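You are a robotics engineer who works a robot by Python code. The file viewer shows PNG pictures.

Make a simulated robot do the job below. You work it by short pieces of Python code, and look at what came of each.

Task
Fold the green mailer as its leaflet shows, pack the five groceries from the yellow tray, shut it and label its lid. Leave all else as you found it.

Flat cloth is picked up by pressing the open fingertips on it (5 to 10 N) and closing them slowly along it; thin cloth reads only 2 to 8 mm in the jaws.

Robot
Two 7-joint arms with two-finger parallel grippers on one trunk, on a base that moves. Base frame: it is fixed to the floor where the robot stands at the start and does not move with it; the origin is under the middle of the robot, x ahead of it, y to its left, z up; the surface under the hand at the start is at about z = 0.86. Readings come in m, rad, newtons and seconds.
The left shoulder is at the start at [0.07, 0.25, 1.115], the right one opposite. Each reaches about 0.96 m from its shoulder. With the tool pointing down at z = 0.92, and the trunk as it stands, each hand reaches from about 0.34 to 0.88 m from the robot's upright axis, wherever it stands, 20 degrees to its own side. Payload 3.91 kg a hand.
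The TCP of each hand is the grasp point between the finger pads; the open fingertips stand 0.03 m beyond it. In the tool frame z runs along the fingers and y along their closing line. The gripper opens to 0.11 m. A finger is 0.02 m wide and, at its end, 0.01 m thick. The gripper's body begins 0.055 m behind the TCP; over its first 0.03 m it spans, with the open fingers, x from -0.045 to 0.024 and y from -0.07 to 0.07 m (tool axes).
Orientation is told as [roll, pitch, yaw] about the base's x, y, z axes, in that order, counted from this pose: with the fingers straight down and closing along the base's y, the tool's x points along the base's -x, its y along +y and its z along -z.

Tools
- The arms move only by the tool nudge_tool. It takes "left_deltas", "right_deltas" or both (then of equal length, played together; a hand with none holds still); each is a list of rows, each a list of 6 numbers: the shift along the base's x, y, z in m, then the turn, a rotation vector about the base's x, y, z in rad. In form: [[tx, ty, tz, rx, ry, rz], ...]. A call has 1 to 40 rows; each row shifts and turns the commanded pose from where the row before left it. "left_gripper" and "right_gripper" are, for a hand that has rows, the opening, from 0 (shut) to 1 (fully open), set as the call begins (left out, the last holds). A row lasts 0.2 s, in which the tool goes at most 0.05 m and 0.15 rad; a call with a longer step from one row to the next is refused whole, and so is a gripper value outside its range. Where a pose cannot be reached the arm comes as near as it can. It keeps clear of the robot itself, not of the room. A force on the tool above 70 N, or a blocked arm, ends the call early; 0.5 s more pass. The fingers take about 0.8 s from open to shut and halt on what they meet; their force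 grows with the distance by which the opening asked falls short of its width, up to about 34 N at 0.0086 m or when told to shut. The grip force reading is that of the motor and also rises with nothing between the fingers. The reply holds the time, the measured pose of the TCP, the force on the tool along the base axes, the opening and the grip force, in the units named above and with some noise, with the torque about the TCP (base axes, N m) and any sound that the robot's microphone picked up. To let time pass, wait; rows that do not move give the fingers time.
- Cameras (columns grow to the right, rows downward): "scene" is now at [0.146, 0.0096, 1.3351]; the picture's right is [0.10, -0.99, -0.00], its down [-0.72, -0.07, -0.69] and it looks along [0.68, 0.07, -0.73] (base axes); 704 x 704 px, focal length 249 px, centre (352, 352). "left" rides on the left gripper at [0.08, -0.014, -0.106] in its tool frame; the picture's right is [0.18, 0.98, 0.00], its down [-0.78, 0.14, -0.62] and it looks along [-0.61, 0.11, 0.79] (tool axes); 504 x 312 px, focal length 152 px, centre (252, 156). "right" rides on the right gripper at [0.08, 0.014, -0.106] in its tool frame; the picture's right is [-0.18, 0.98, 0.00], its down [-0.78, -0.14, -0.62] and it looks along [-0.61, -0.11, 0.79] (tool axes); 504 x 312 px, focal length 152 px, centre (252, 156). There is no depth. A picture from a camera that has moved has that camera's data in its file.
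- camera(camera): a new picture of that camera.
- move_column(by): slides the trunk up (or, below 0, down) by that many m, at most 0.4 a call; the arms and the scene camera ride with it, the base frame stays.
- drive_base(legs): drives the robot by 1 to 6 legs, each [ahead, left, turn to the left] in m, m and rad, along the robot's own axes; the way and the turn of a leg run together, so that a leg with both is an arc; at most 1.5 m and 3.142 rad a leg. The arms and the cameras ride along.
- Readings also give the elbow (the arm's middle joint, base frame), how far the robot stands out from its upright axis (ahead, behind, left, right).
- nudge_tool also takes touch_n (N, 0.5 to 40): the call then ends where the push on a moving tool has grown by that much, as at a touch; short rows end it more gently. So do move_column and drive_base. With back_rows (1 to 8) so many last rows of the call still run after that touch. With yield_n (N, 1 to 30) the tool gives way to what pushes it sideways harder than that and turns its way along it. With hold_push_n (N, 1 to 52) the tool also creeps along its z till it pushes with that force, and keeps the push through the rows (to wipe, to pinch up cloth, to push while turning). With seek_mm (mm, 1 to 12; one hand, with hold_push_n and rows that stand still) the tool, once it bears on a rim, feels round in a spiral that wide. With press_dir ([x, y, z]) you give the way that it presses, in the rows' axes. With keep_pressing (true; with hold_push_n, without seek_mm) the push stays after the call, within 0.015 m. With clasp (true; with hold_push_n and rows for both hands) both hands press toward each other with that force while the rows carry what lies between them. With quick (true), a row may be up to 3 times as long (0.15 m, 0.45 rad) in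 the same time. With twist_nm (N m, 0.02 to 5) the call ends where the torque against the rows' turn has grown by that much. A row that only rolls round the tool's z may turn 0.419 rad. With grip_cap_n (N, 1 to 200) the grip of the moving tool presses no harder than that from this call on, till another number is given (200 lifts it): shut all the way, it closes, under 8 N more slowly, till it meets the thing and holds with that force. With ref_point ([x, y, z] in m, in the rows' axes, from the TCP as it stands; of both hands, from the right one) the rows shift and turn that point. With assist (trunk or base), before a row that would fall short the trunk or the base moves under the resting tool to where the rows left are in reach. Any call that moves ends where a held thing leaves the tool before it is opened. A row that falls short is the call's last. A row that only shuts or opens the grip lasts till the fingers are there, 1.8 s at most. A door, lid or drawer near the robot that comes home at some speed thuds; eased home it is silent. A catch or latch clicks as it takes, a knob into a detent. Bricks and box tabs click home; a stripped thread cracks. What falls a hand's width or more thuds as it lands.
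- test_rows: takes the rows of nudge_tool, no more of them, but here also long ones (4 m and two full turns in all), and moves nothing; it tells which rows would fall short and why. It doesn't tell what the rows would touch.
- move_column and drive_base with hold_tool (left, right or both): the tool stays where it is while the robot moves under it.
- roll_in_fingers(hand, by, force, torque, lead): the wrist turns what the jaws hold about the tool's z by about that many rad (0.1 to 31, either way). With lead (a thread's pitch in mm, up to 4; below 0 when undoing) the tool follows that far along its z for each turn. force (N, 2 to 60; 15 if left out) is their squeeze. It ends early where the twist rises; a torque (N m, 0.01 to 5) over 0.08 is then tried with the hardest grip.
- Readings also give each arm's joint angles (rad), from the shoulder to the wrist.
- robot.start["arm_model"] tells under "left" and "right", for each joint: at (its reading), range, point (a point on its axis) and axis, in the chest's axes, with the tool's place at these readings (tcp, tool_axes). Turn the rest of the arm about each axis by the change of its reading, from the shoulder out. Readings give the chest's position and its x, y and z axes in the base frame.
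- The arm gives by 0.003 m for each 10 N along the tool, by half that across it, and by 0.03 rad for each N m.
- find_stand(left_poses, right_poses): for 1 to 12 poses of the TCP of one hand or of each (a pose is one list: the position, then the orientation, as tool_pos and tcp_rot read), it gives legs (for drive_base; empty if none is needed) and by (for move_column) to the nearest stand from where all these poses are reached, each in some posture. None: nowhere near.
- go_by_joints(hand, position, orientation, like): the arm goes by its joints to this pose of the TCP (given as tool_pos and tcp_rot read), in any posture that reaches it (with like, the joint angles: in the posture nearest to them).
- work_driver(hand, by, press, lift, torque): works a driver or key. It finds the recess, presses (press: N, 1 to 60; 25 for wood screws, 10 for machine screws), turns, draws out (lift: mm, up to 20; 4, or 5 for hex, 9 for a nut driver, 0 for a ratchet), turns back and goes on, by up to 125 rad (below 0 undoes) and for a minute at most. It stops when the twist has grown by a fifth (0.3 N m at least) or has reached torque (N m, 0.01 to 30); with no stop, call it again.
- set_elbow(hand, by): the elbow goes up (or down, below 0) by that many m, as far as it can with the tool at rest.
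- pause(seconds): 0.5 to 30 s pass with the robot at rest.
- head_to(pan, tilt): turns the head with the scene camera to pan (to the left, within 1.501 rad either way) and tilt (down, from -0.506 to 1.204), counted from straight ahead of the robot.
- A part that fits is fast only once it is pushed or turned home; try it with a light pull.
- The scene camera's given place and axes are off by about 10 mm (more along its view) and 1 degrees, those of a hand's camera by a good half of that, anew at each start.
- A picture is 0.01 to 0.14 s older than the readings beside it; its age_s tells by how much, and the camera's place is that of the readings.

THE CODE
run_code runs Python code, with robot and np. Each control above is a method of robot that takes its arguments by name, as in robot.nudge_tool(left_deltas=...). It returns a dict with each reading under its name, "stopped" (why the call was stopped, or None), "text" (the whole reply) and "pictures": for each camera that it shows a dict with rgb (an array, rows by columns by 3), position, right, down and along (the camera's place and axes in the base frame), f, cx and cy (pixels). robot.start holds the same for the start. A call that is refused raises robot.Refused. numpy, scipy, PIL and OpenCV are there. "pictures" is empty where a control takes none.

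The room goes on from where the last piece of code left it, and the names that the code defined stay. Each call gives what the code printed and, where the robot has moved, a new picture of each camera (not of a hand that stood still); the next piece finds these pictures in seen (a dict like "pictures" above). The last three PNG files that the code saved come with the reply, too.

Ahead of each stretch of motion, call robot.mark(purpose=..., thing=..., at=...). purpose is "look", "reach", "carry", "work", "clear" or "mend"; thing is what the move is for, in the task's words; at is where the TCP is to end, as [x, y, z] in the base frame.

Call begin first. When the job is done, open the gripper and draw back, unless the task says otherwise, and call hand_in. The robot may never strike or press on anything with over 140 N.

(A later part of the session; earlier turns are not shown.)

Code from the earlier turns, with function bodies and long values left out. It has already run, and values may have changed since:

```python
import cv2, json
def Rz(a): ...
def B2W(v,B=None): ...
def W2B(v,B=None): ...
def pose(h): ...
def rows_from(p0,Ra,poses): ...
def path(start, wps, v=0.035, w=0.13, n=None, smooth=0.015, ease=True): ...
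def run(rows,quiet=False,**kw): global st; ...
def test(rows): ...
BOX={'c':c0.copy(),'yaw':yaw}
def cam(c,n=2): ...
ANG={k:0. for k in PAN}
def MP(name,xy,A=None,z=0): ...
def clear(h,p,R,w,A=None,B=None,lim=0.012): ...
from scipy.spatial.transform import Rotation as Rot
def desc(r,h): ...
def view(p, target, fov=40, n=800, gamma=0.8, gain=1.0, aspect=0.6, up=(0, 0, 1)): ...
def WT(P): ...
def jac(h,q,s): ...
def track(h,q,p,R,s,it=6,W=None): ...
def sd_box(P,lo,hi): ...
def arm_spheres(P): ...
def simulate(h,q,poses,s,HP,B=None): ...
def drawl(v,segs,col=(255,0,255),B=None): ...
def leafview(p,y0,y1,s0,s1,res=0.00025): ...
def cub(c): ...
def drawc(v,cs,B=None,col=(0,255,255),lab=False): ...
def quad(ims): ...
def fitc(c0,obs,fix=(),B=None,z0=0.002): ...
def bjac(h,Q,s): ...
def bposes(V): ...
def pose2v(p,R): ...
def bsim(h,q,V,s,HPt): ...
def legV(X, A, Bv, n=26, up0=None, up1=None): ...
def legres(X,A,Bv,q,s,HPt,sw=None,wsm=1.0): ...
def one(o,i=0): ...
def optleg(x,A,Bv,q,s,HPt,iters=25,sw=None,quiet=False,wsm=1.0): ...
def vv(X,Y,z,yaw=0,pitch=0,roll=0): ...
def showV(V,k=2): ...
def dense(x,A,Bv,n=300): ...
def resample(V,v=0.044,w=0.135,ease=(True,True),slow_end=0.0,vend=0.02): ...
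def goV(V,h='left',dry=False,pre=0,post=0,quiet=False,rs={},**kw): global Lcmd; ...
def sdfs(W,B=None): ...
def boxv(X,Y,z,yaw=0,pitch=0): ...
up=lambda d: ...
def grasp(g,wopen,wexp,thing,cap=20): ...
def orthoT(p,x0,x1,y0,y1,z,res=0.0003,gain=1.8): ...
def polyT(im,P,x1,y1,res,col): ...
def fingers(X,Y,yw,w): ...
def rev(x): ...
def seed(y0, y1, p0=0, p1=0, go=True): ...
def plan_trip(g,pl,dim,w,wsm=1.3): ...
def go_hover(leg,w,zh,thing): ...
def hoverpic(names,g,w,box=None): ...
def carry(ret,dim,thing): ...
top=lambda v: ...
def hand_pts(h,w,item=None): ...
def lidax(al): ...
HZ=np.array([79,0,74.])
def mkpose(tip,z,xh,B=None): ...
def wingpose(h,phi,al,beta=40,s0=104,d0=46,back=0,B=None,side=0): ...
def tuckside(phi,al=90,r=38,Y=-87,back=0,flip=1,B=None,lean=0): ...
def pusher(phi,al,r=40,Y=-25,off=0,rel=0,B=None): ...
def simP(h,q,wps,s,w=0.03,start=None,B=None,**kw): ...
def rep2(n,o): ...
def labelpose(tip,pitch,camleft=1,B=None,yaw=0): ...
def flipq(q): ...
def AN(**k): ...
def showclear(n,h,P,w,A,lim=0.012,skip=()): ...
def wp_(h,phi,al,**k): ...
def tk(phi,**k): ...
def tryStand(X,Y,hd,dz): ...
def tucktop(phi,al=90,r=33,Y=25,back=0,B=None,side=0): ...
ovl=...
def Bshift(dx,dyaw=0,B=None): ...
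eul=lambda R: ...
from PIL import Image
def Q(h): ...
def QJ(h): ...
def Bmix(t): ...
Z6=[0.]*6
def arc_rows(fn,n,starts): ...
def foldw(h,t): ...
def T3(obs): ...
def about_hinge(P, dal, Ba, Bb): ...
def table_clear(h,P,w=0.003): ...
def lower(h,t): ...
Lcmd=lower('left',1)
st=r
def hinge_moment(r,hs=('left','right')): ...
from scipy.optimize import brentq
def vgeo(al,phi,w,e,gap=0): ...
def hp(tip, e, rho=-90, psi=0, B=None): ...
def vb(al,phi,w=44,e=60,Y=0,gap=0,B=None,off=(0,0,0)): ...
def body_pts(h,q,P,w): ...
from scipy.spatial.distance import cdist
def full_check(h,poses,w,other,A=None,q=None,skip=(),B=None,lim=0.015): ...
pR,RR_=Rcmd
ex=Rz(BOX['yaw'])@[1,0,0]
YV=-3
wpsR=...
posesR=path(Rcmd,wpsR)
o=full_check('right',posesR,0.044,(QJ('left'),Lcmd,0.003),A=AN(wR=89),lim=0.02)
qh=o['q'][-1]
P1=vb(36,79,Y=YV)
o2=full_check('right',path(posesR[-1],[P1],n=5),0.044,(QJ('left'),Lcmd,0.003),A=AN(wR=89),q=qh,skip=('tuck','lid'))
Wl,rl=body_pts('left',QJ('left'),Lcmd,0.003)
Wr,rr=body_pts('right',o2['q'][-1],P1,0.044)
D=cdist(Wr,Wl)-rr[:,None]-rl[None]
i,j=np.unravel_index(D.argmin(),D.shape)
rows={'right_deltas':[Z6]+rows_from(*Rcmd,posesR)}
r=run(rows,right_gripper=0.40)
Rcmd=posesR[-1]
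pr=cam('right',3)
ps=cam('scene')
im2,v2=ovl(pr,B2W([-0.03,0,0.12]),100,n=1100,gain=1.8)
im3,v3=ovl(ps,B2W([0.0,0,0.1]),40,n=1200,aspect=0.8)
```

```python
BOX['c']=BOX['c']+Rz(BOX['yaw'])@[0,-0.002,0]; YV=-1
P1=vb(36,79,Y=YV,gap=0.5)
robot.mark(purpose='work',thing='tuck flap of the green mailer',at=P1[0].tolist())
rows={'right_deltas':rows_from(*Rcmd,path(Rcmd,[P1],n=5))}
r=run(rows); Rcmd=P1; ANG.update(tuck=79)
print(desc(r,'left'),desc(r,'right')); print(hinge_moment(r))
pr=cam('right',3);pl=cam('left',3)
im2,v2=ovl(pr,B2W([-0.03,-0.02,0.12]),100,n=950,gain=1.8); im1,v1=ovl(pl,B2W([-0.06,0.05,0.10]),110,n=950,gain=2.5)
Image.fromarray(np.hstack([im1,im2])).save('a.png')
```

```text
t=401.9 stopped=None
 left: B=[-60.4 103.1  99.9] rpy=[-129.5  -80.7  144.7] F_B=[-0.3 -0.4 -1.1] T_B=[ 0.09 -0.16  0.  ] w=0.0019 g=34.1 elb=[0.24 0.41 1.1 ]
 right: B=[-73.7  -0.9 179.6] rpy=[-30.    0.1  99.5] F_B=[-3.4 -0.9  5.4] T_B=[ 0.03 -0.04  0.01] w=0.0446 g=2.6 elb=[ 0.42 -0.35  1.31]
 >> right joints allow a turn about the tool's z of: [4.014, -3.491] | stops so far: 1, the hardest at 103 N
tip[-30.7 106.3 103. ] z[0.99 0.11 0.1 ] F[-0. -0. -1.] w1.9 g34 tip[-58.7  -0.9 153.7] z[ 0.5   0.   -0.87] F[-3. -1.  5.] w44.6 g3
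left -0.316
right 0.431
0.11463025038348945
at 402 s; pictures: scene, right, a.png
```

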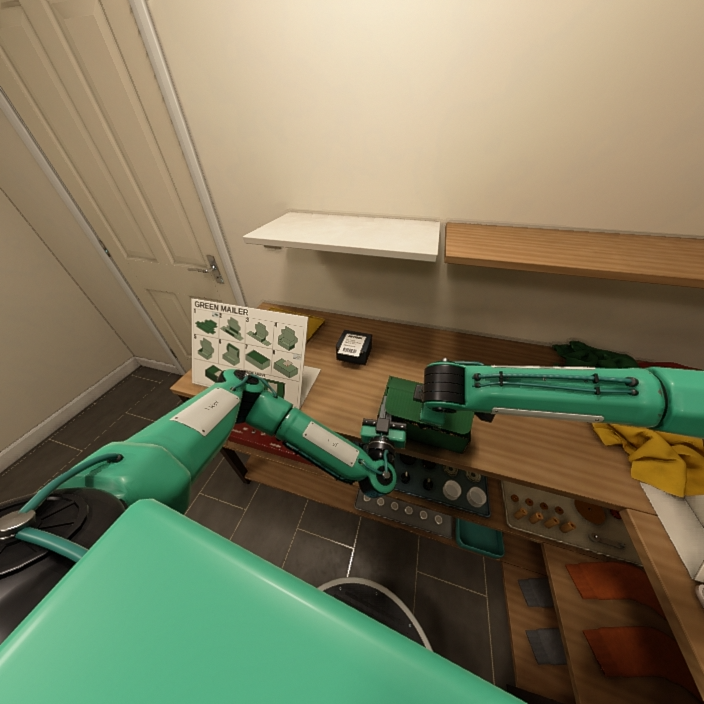

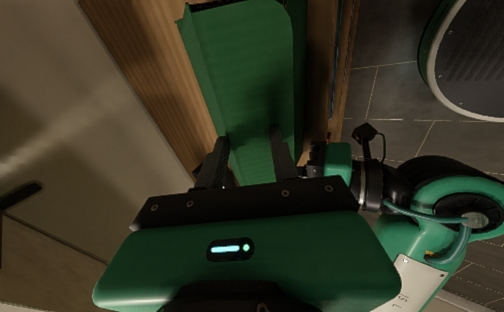

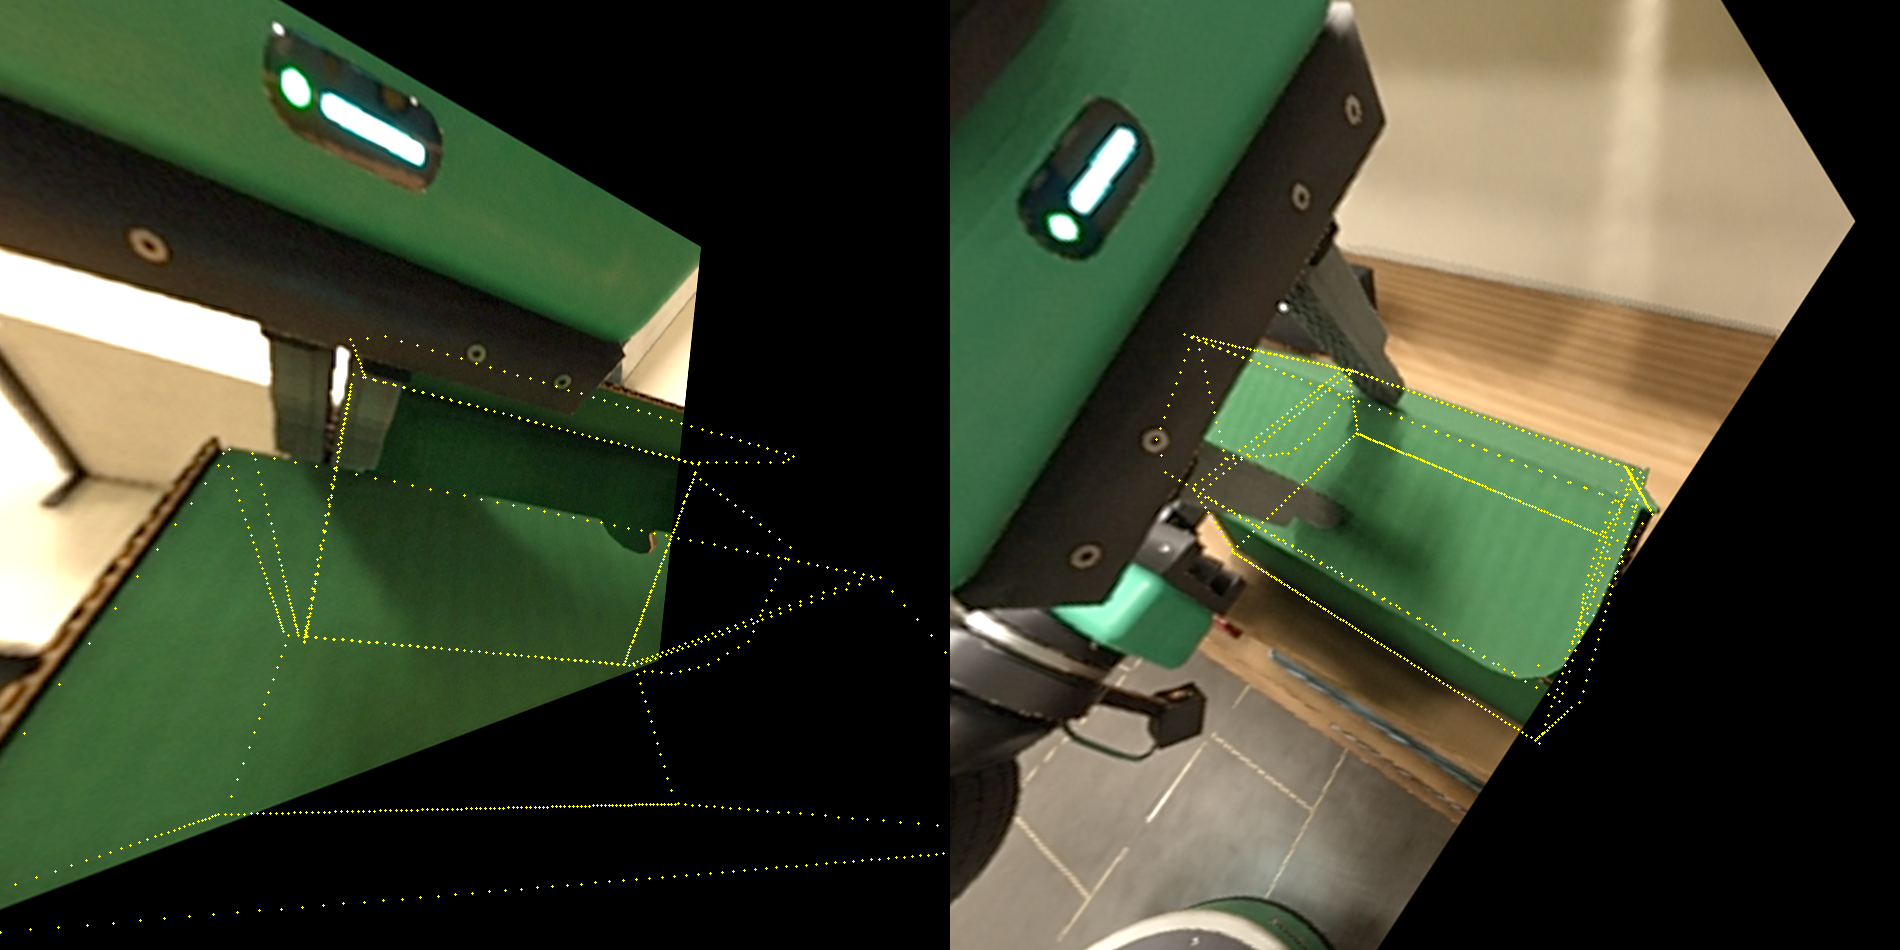

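```python
pL,RL_=Lcmd
def stoppose(X,Y,z,tilt=15,B=None):
    t=np.radians(tilt); return mkpose([X,Y,z],[0,-np.sin(t),-np.cos(t)],[-1,0,0],B)
def hp2(tip,e,tilt):
    a=np.radians(e); M=Rot.from_euler('x',-tilt,degrees=True).as_matrix()
    return mkpose(np.array(tip,float),M@[np.cos(a),0,-np.sin(a)],M@[-np.sin(a),0,-np.cos(a)])
wpsL=[(pL-0.05*ex+[0,0,0.001],RL_),hp2((-95,165,118),15,0),hp2((-30,195,140),48,5),hp2((75,170,135),78,12),hp2((112,85,100),90,15),stoppose(106,35,58)]
posesL=path(Lcmd,wpsL); print(len(posesL))
A_=AN(lid=55,tuck=73,wL=89)
o=full_check('left',posesL,0.05,(QJ('right'),Rcmd,0.044),A=A_,lim=0.02)
qs=o['q'][-1]; print(o['swd'].round(2))
print({k:(v*1000).round() for k,v in o['c'].items() if k=='arm:leaf'})
PS=stoppose(92,27,42)
o2=full_check('left',path(posesL[-1],[PS],n=3),0.064,(QJ('right'),Rcmd,0.044),A=A_,q=qs,lim=0.025)
qr=QJ('right')
for al,ph in((30,105),(25,111),(17,106)):
    P=vb(al,ph,Y=YV); qr=track('right',qr,*P,st,it=10)
    Wl,rl=body_pts('left',o2['q'][-1],PS,0.064); Wr,rr=body_pts('right',qr,P,0.044); D=cdist(Wr,Wl)-rr[:,None]-rl[None]; print(al,round(D.min()*1000))
test({'left_deltas':[Z6]+rows_from(*Lcmd,posesL+[PS])})
```

```text
19
  left       swd 0.37-0.70 q [ 1.4  0.2 -1.7  0.9  1.7 -1.2  0.7]  | lim 0.15 j 6 err 0.1 swivel 93 87 elbow z 0.23 0.42 n 19
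   other arm 28 @ 2 table 41 @ 0 {'f+:F': (17, 0), 'F+:F': (14, 0), 'F-:F': (18, 0), 'F-:tuck': (5, 1), 'f+:eFL': (17, 0), 'F+:eFL': (15, 0), 'f+:wL': (17, 0), 'f+:sL': (14, 0), 'F+:sL': (12, 0), 'f+:pL': (14, 0), 'F+:pL': (13, 0), 'f+:iL': (18, 0), 'F+:iL': (17, 0), 'f-:tuck': (1, 2), 'f+:K': (16, 18), 'f-:K': (16, 18), 'F+:K': (15, 18), 'f+:lid': (16, 18), 'f-:lid': (16, 18), 'F+:lid': (15, 18)}
[0.5  0.48 0.44 0.41 0.38 0.37 0.37 0.38 0.4  0.42 0.47 0.51 0.56 0.6  0.64 0.67 0.69 0.7  0.7 ]
{'arm:leaf': array([179., 187., 199., 215., 231., 239., 243., 241., 233., 217., 193., 167., 142., 126., 123., 125., 132., 141., 145.])}
  left       swd 0.70-0.70 q [ 1.3  0.2 -1.7  1.   1.7 -1.1  0.7]  | lim 0.63 j 2 err 0.0 swivel 87 87 elbow z 0.35 0.36 n 3
   other arm 26 @ 2 table 32 @ 2 {'f+:K': (3, 2), 'f-:K': (2, 2), 'F+:K': (1, 2), 'F-:K': (2, 2), 'f+:lid': (14, 0), 'f-:lid': (2, 2), 'F+:lid': (1, 2), 'F-:lid': (2, 2), 'cam:lid': (16, 2), 'F+:wL': (25, 1), 'body:lid': (20, 2), 'body:wL': (20, 2)}
30 23
25 18
17 17
{'left_deltas': 21} every row is in reach
at 402 s; pictures: scene
```

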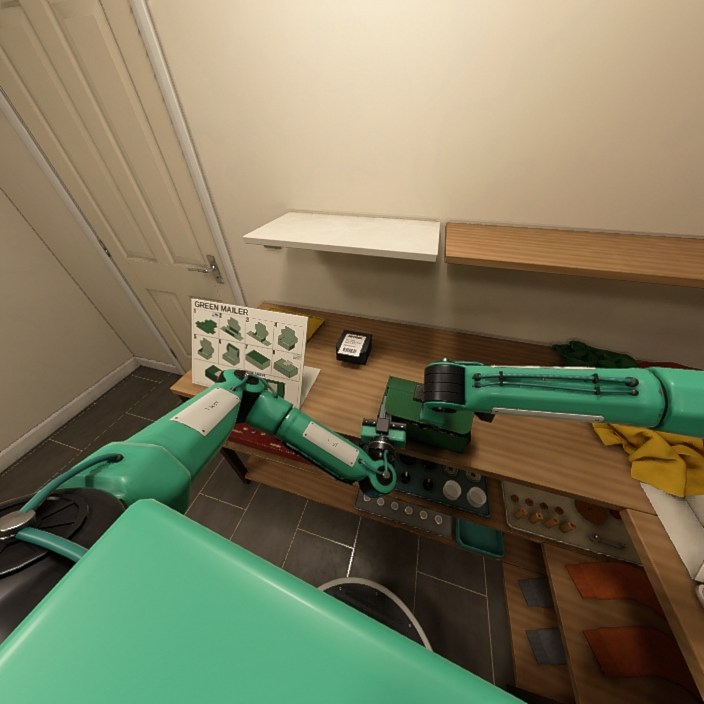

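```python
ey=Rz(BOX['yaw'])@[0,1,0]
wpsL=[(pL-0.048*ex+[0,0,-0.005],RL_),(pL-0.055*ex+0.06*ey+[0,0,-0.005],RL_),hp2((-62,205,120),24,0),hp2((0,205,140),52,5),hp2((80,170,135),78,12),hp2((112,85,100),90,15),stoppose(106,37,58)]
posesL=path(Lcmd,wpsL,smooth=0.012); print(len(posesL))
o=full_check('left',posesL,0.064,(QJ('right'),Rcmd,0.044),A=AN(lid=56,tuck=72,wL=89),lim=0.014)
fine=path(Lcmd,wpsL,smooth=0.012,n=60)
cl=min(min([v for k,v in clear('left',*P,0.064,A=AN(lid=56,tuck=72,wL=89),lim=0.03).items()]+[30]) for P in fine); print('fine',cl)
rows={'left_deltas':[Z6]+rows_from(*Lcmd,posesL)}; t=robot.test_rows(**rows)['text']; print(t)
if cl>=6 and o['lim'].min()>0.1 and 'every row' in t:
    robot.mark(purpose='reach',thing='back wall of the green mailer',at=posesL[-1][0].tolist())
    r=run(rows,left_gripper=0.58); Lcmd=posesL[-1]; ANG.update(wL=89,lid=56,tuck=72)
    print(desc(r,'left'),desc(r,'right')); print(hinge_moment(r,('right',)))
    pr=cam('right',3);pl=cam('left',3);ps=cam('scene',3)
    im2,v2=ovl(pr,B2W([-0.03,-0.02,0.12]),100,n=950,gain=1.8); im1,v1=ovl(pl,B2W([0.04,0.02,0.08]),120,n=950,gain=2)
    Image.fromarray(np.hstack([im1,im2])).save('a.png')
    im3,v3=ovl(ps,B2W([0.0,0,0.1]),40,n=1200,aspect=0.8); Image.fromarray(im3).save('b.png')
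```

```text
21
  left       swd 0.38-0.70 q [ 1.4  0.2 -1.7  0.9  1.8 -1.1  0.7]  | lim 0.16 j 6 err 0.1 swivel 93 84 elbow z 0.23 0.43 n 21
   other arm 35 @ 0 table 41 @ 0 {'F-:tuck': (9, 0), 'F+:sL': (14, 0), 'f-:tuck': (11, 1)}
fine 9
every row is in reach
t=407.7 stopped=None
 left: B=[105.6  44.6  89.2] rpy=[-14.7   0.    9.6] F_B=[0.1 0.1 0.3] T_B=[ 0.03  0.   -0.04] w=0.0637 g=0.0 elb=[0.32 0.34 1.2 ]
 right: B=[-72.8  -1.4 177.4] rpy=[-29.7   0.1  99.6] F_B=[-0.7  1.1  2.2] T_B=[ 0.03  0.04 -0.03] w=0.0443 g=0.4 elb=[ 0.42 -0.34  1.31]
 >> left joints allow a turn about the tool's z of: [3.665, -2.269] | stops so far: 1, the hardest at 103 N
tip[105.7  37.   60.2] z[ 0.   -0.25 -0.97] F[0. 0. 0.] w63.7 g0 tip[-57.9  -1.4 151.4] z[ 0.5   0.   -0.87] F[-1.  1.  2.] w44.3 g0
right 0.295
0.29510720783106087
at 408 s; pictures: scene, left, a.png, b.png
```

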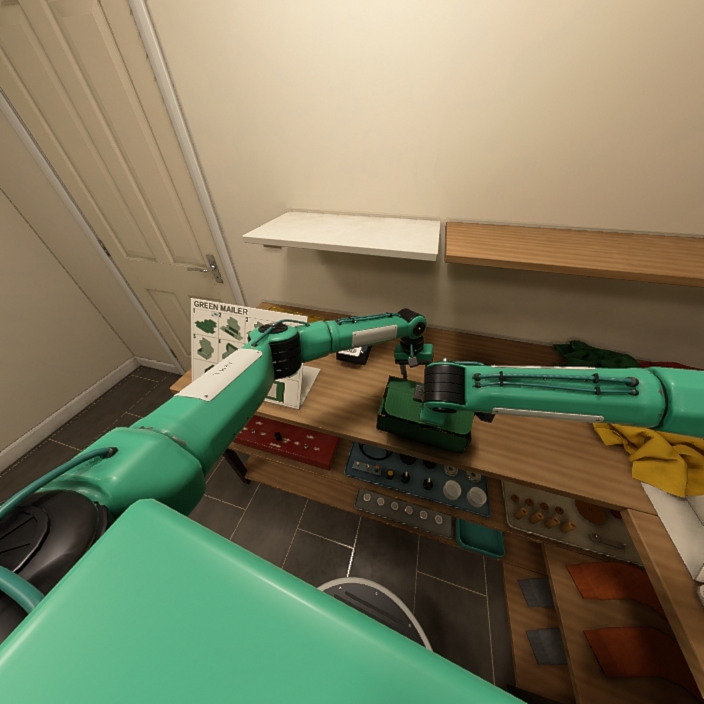

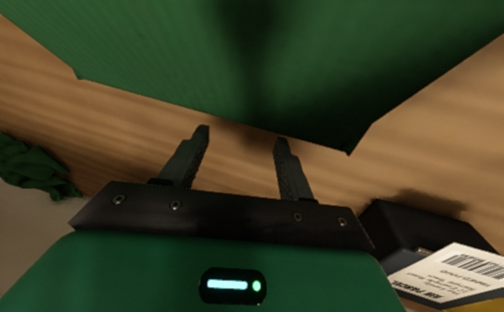

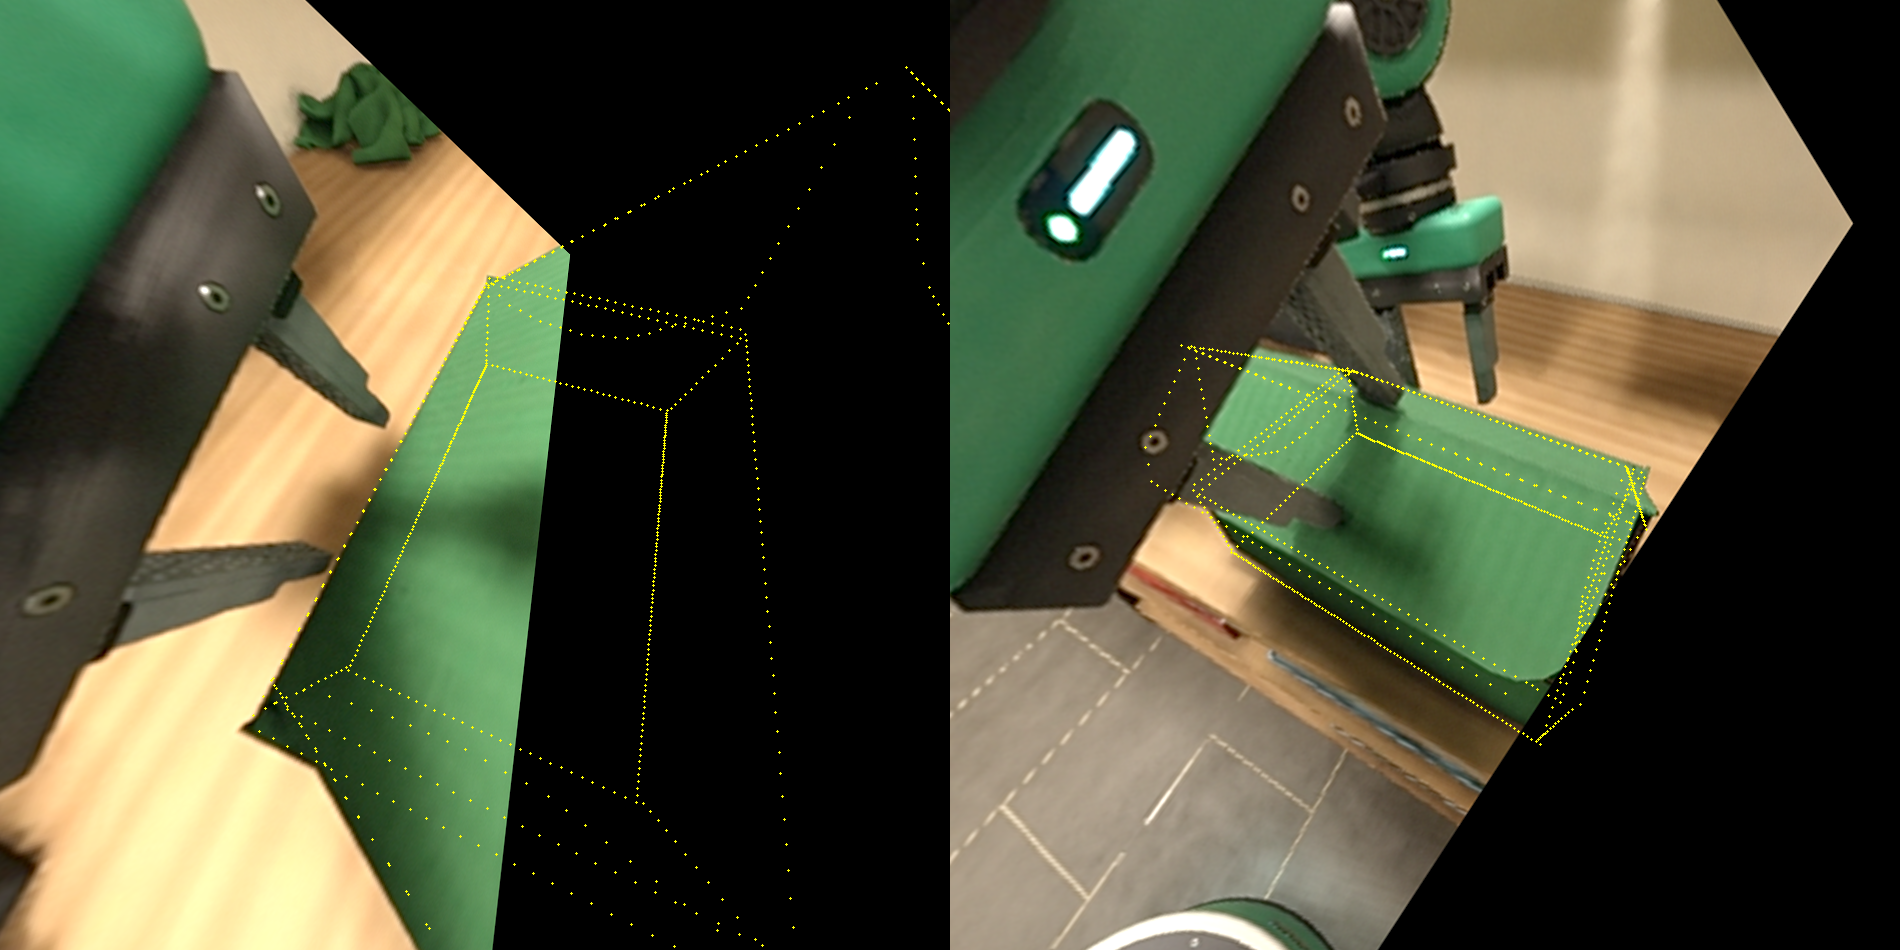

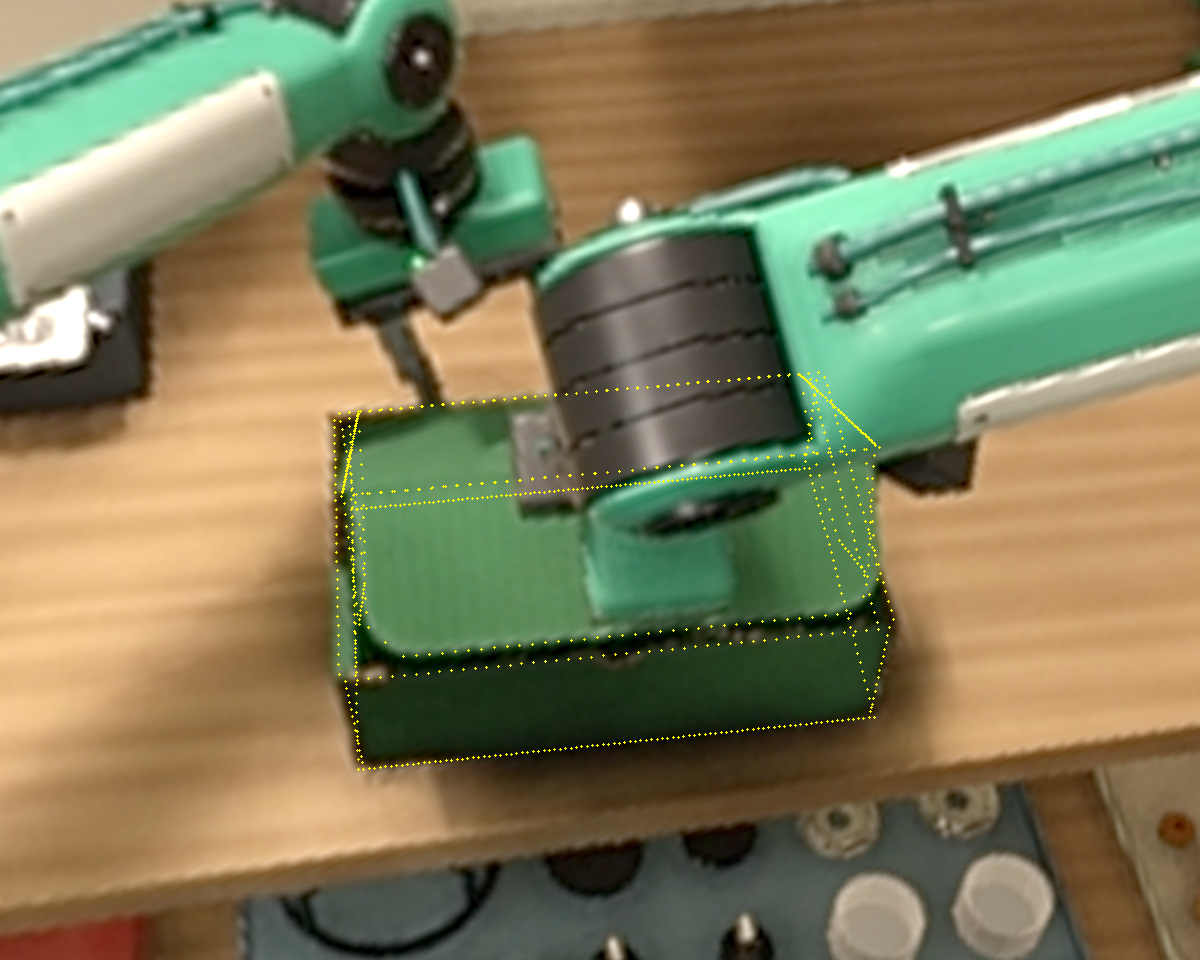

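```python
BOX['c']=BOX['c']+Rz(BOX['yaw'])@[0,0.003,0]; YV=-2
PS=stoppose(92,26,42)
robot.mark(purpose='reach',thing='back wall of the green mailer',at=PS[0].tolist())
r=run({'left_deltas':rows_from(*Lcmd,path(Lcmd,[PS],n=3))}); Lcmd=PS
print(desc(r,'left'))
off=(1,0,0)
wps=[vb(35,88,Y=YV,off=off),vb(33,98,Y=YV,off=off),vb(30,107,Y=YV,off=off),vb(27.5,111,Y=YV,off=off)]
robot.mark(purpose='work',thing='tuck flap of the green mailer',at=wps[-1][0].tolist())
r=run({'right_deltas':rows_from(*Rcmd,path(Rcmd,wps,n=7,smooth=0.004))}); Rcmd=wps[-1]; ANG.update(lid=62.5,tuck=111)
print(desc(r,'left'),desc(r,'right')); print(hinge_moment(r,('right',)))
pr=cam('right',3);pl=cam('left',3);ps=cam('scene',3)
im2,v2=ovl(pr,B2W([-0.05,-0.04,0.09]),90,n=950,gain=2.2); v2b=view(pr,B2W([-0.05,-0.04,0.09]),90,950,gain=2.5,aspect=1,gamma=0.6)
Image.fromarray(np.hstack([im2,v2b['rgb']])).save('a.png')
im3,v3=ovl(ps,B2W([0.0,0,0.08]),34,n=950,aspect=0.8); v3b=view(ps,B2W([0.0,0,0.08]),34,950,gain=2.5,aspect=0.8,gamma=0.6); Image.fromarray(np.hstack([im3,v3b['rgb']])).save('b.png')
```

```text
t=408.7 stopped=None
 left: B=[93.5 34.1 74.4] rpy=[-14.7  -0.2   9.3] F_B=[3.7 0.5 2.7] T_B=[ 0.11  0.   -0.17] w=0.0637 g=0.1 elb=[0.32 0.34 1.19]
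 right: B=[-72.9  -4.6 177.3] rpy=[-29.8   0.1  99.5] F_B=[-1.  1.  2.] T_B=[-0.    0.06  0.03] w=0.0443 g=0.5 elb=[ 0.42 -0.34  1.31]
 >> left joints allow a turn about the tool's z of: [3.665, -2.269] | stops so far: 1, the hardest at 103 N
tip[93.6 26.5 45.4] z[ 0.   -0.25 -0.97] F[4. 0. 3.] w63.7 g0
t=410.4 stopped=None
 left: B=[92.4 34.7 72.6] rpy=[-14.7  -0.2   9.3] F_B=[2.9 0.5 1.6] T_B=[ 0.06 -0.01 -0.12] w=0.0637 g=0.1 elb=[0.32 0.34 1.19]
 right: B=[-61.9  -3.4 145.7] rpy=[-29.7   0.2  99.4] F_B=[-3.9 -1.7  3.5] T_B=[-0.02  0.1   0.02] w=0.0451 g=2.3 elb=[ 0.42 -0.34  1.29]
 >> right joints allow a turn about the tool's z of: [4.014, -3.491] | stops so far: 1, the hardest at 103 N
tip[92.5 27.1 43.6] z[ 0.   -0.25 -0.97] F[3. 1. 2.] w63.7 g0 tip[-47.1  -3.4 119.7] z[ 0.5  -0.   -0.87] F[-4. -2.  4.] w45.1 g2
right 0.307
0.3068946090993257
at 410 s; pictures: scene, right, left, a.png, b.png
```

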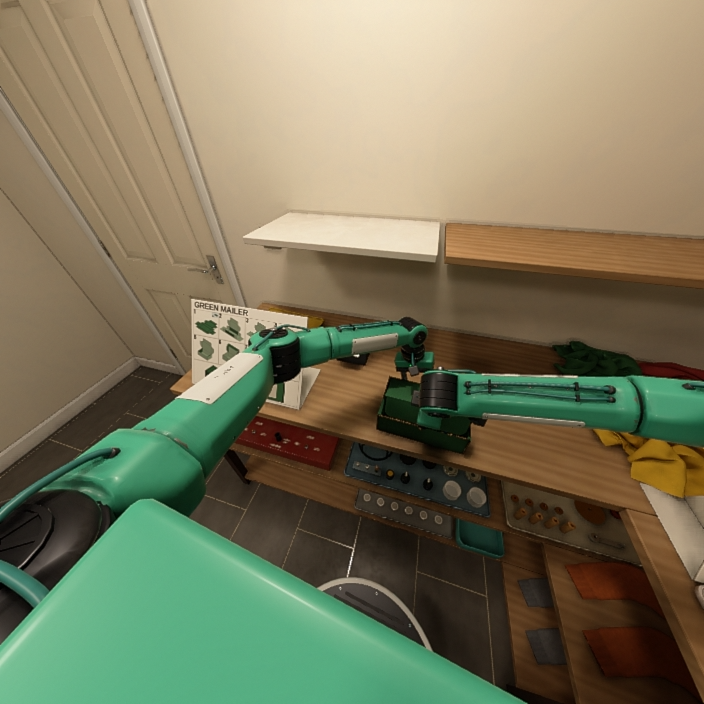

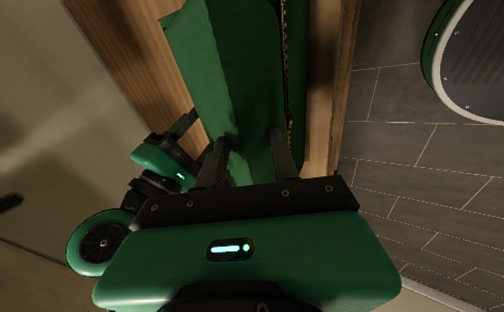

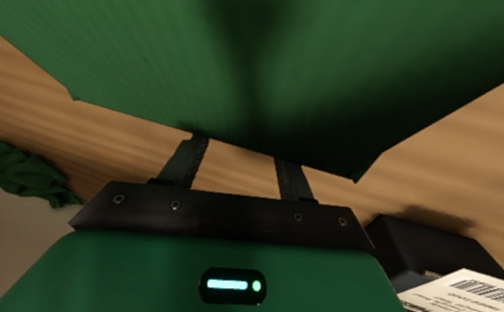

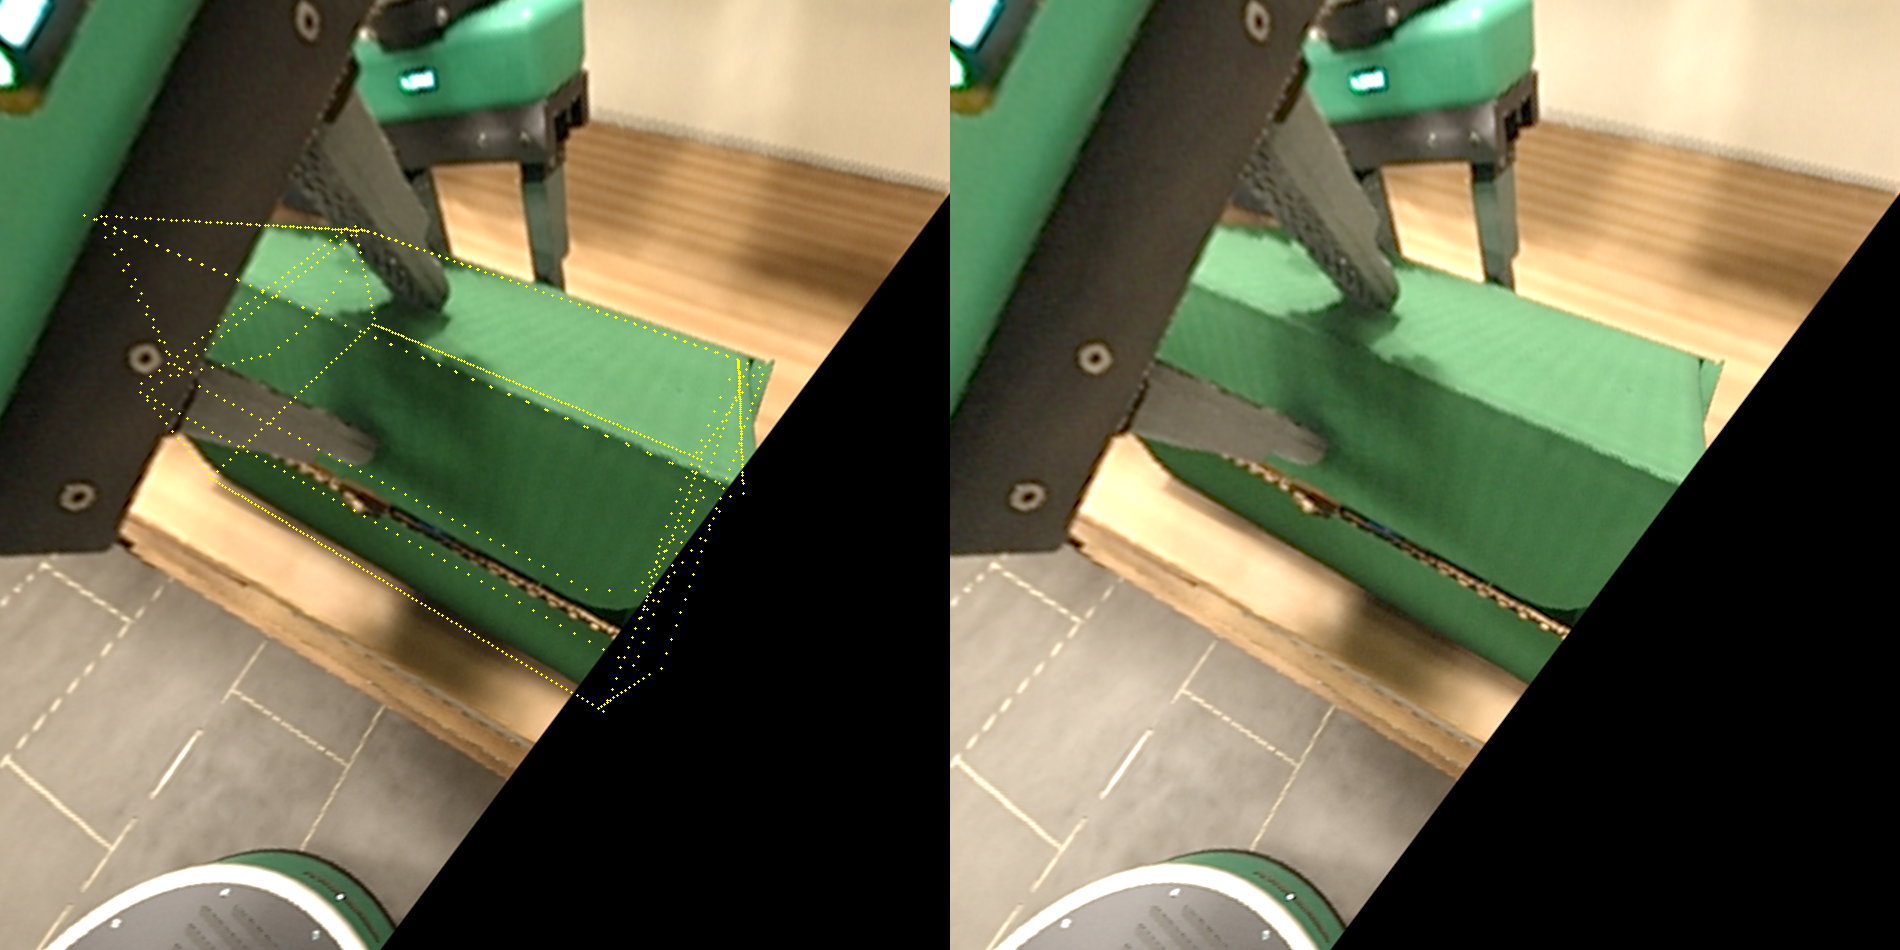

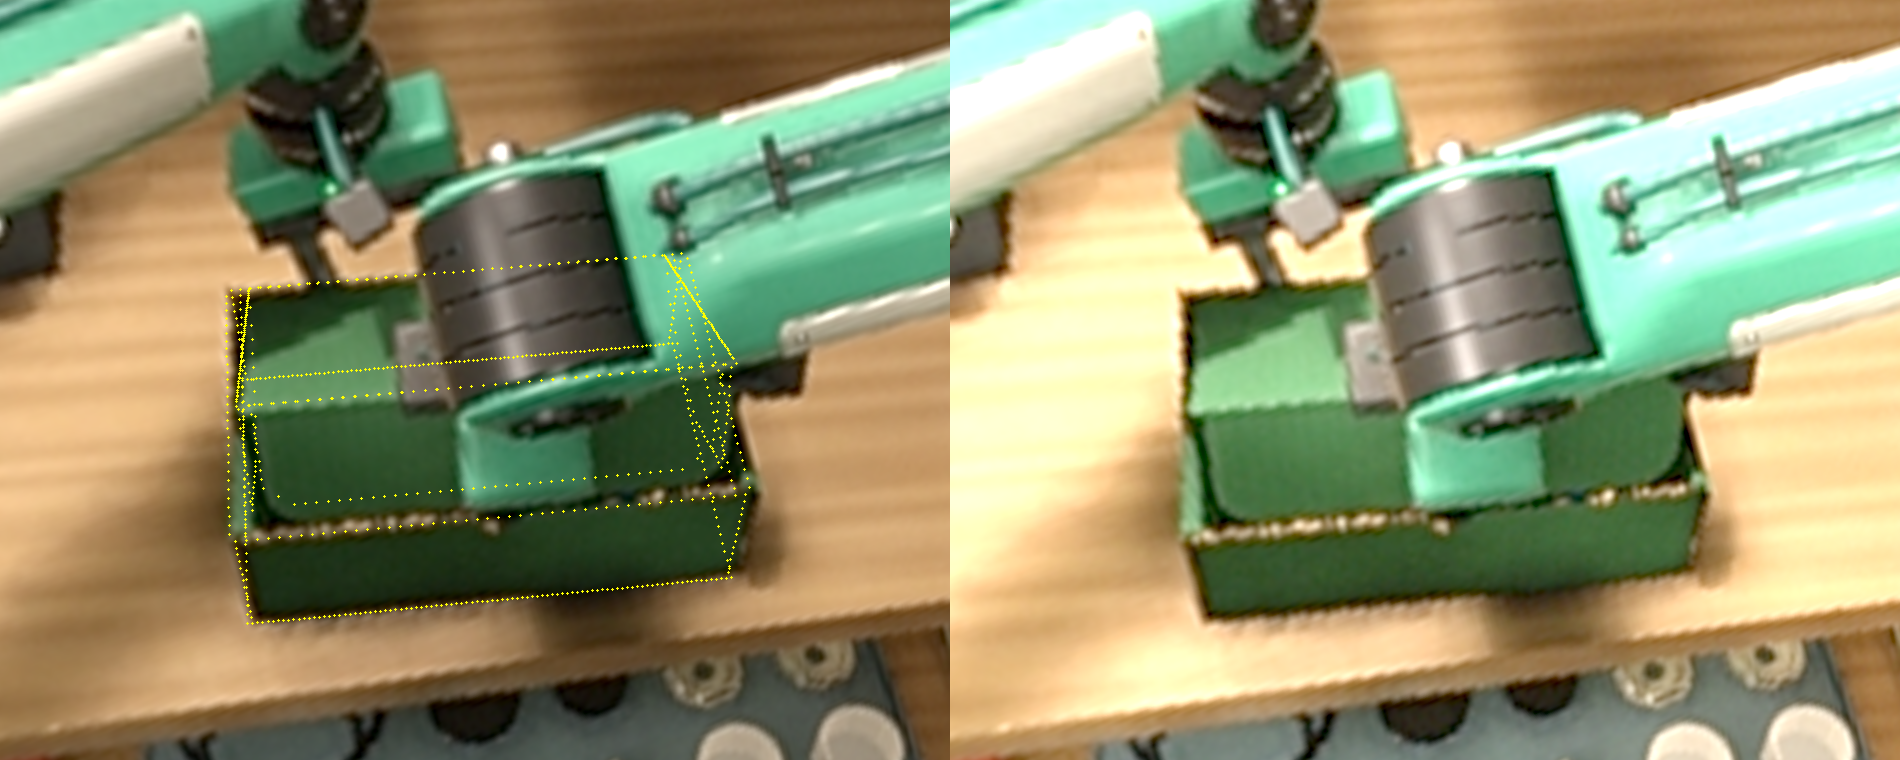

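```python
pr=cam('right',6);ps=cam('scene',6)
def strip(p,zp,X0,X1,Y0,Y1,s=8,gain=2.5):
    Xs=np.arange(X1,X0,-1/s); Ys=np.arange(Y1,Y0,-1/s); YY,XX=np.meshgrid(Ys,Xs)
    W=np.stack([XX,YY,np.full_like(XX,zp)],-1)/1000@Rz(BOX['yaw']).T+BOX['c']; d=W-p['position']; z=d@p['along']
    u=p['cx']+p['f']*(d@p['right'])/z; v=p['cy']+p['f']*(d@p['down'])/z
    im=cv2.remap(np.asarray(p['rgb']).astype(np.float32),(u-.5).astype(np.float32),(v-.5).astype(np.float32),cv2.INTER_CUBIC)
    im=np.ascontiguousarray((255*np.clip(im*gain/255,0,1)**0.6).astype(np.uint8))
    for X in range(int(np.ceil(X0/10))*10,int(X1),10):
        y=int((X1-X)*s); cv2.line(im,(0,y),(25,y),(255,255,0),1); cv2.putText(im,str(X),(28,y+5),0,0.5,(255,255,0),1)
        for x in range(100,im.shape[1],100): cv2.line(im,(x,y),(x+4,y),(255,255,0),1)
    return im
a=strip(pr,74,-100,-40,-125,125,7); b=strip(ps,74,-100,0,-125,125,7)
Image.fromarray(np.vstack([a,b])).save('a.png')
print(W2B(pr['position'])*1000,W2B(ps['position'])*1000)
```

```text
[-131.8092  -87.5257  234.4583] [-484.1599   53.4943  679.1369]
at 410 s; pictures: a.png
```

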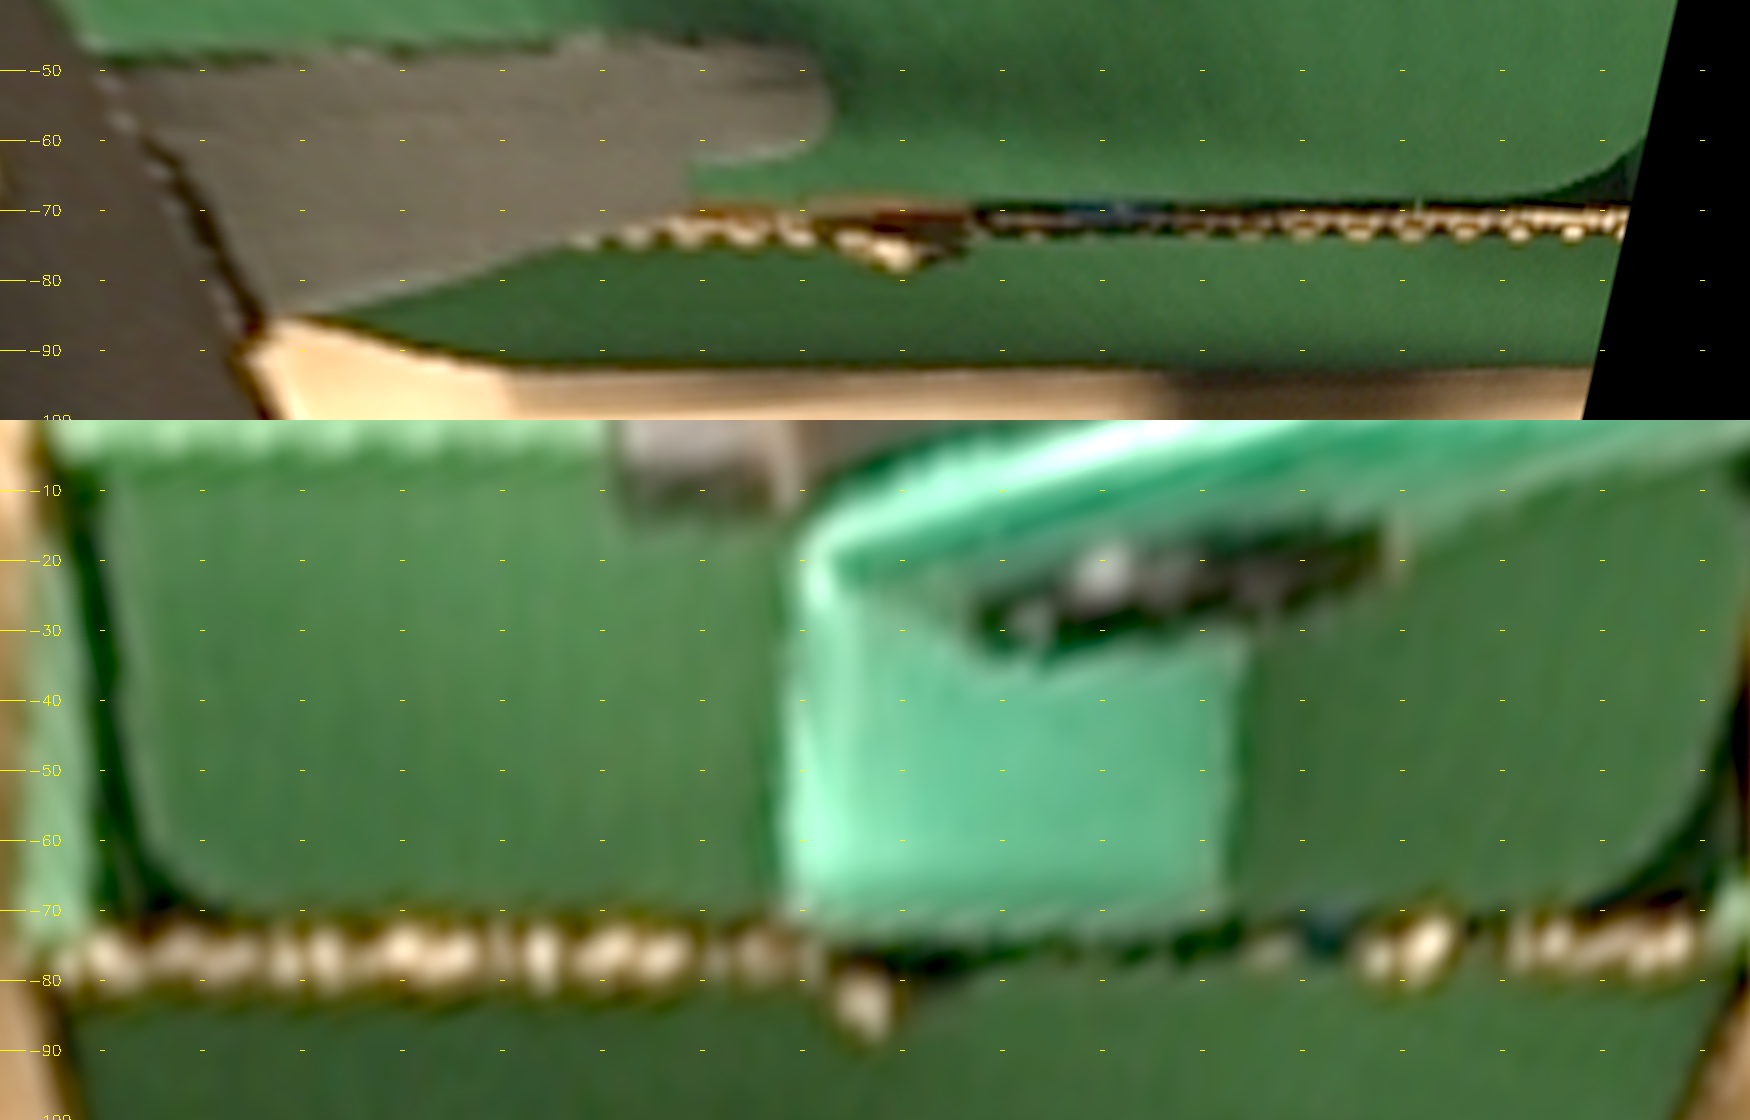

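```python
BOX['c']=BOX['c']+Rz(BOX['yaw'])@[0.003,0,0]
off=(2,0,0)
wps=[vb(27.5,111,Y=YV,off=(2,0,0)),vb(24,111,Y=YV,off=(2,0,-1)),vb(20,108.5,Y=YV,off=(2,0,-1)),vb(16.5,105,Y=YV,off=(2,0,-1))]
robot.mark(purpose='work',thing='tuck flap of the green mailer',at=wps[-1][0].tolist())
r=run({'right_deltas':rows_from(*Rcmd,path(Rcmd,wps,n=8,smooth=0.001))},touch_n=9); 
Rcmd=wps[-1] if not r['stopped'] else pose('right'); ANG.update(lid=74,tuck=102)
print(desc(r,'left'),desc(r,'right')); print(hinge_moment(r,('right',)))
pr=cam('right',4);ps=cam('scene',4)
im2,v2=ovl(pr,B2W([-0.05,-0.04,0.08]),90,n=950,gain=2.2); v2b=view(pr,B2W([-0.05,-0.04,0.08]),90,950,gain=2.5,aspect=1,gamma=0.6)
Image.fromarray(np.hstack([im2,v2b['rgb']])).save('a.png')
im3,v3=ovl(ps,B2W([0.0,0,0.08]),34,n=950,aspect=0.8); v3b=view(ps,B2W([0.0,0,0.08]),34,950,gain=2.5,aspect=0.8,gamma=0.6); Image.fromarray(np.hstack([im3,v3b['rgb']])).save('b.png')
```

```text
t=412.3 stopped=None
 left: B=[89.5 34.7 72.4] rpy=[-14.7  -0.2   9.3] F_B=[2.7 0.4 2.2] T_B=[ 0.03 -0.   -0.07] w=0.0637 g=0.0 elb=[0.32 0.34 1.19]
 right: B=[-67.3  -3.7 122.7] rpy=[-30.1   0.3  99.5] F_B=[-0.9 -0.3  2.7] T_B=[-0.05 -0.07  0.04] w=0.0456 g=5.6 elb=[ 0.42 -0.34  1.28]
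 >> right joints allow a turn about the tool's z of: [4.014, -3.665] | stops so far: 1, the hardest at 103 N
tip[89.6 27.1 43.4] z[ 0.   -0.25 -0.97] F[3. 0. 2.] w63.7 g0 tip[-52.3  -3.8  96.8] z[ 0.5  -0.   -0.86] F[-1. -0.  3.] w45.6 g6
right 0.281
0.28103953361717665
at 412 s; pictures: scene, right, a.png, b.png
```

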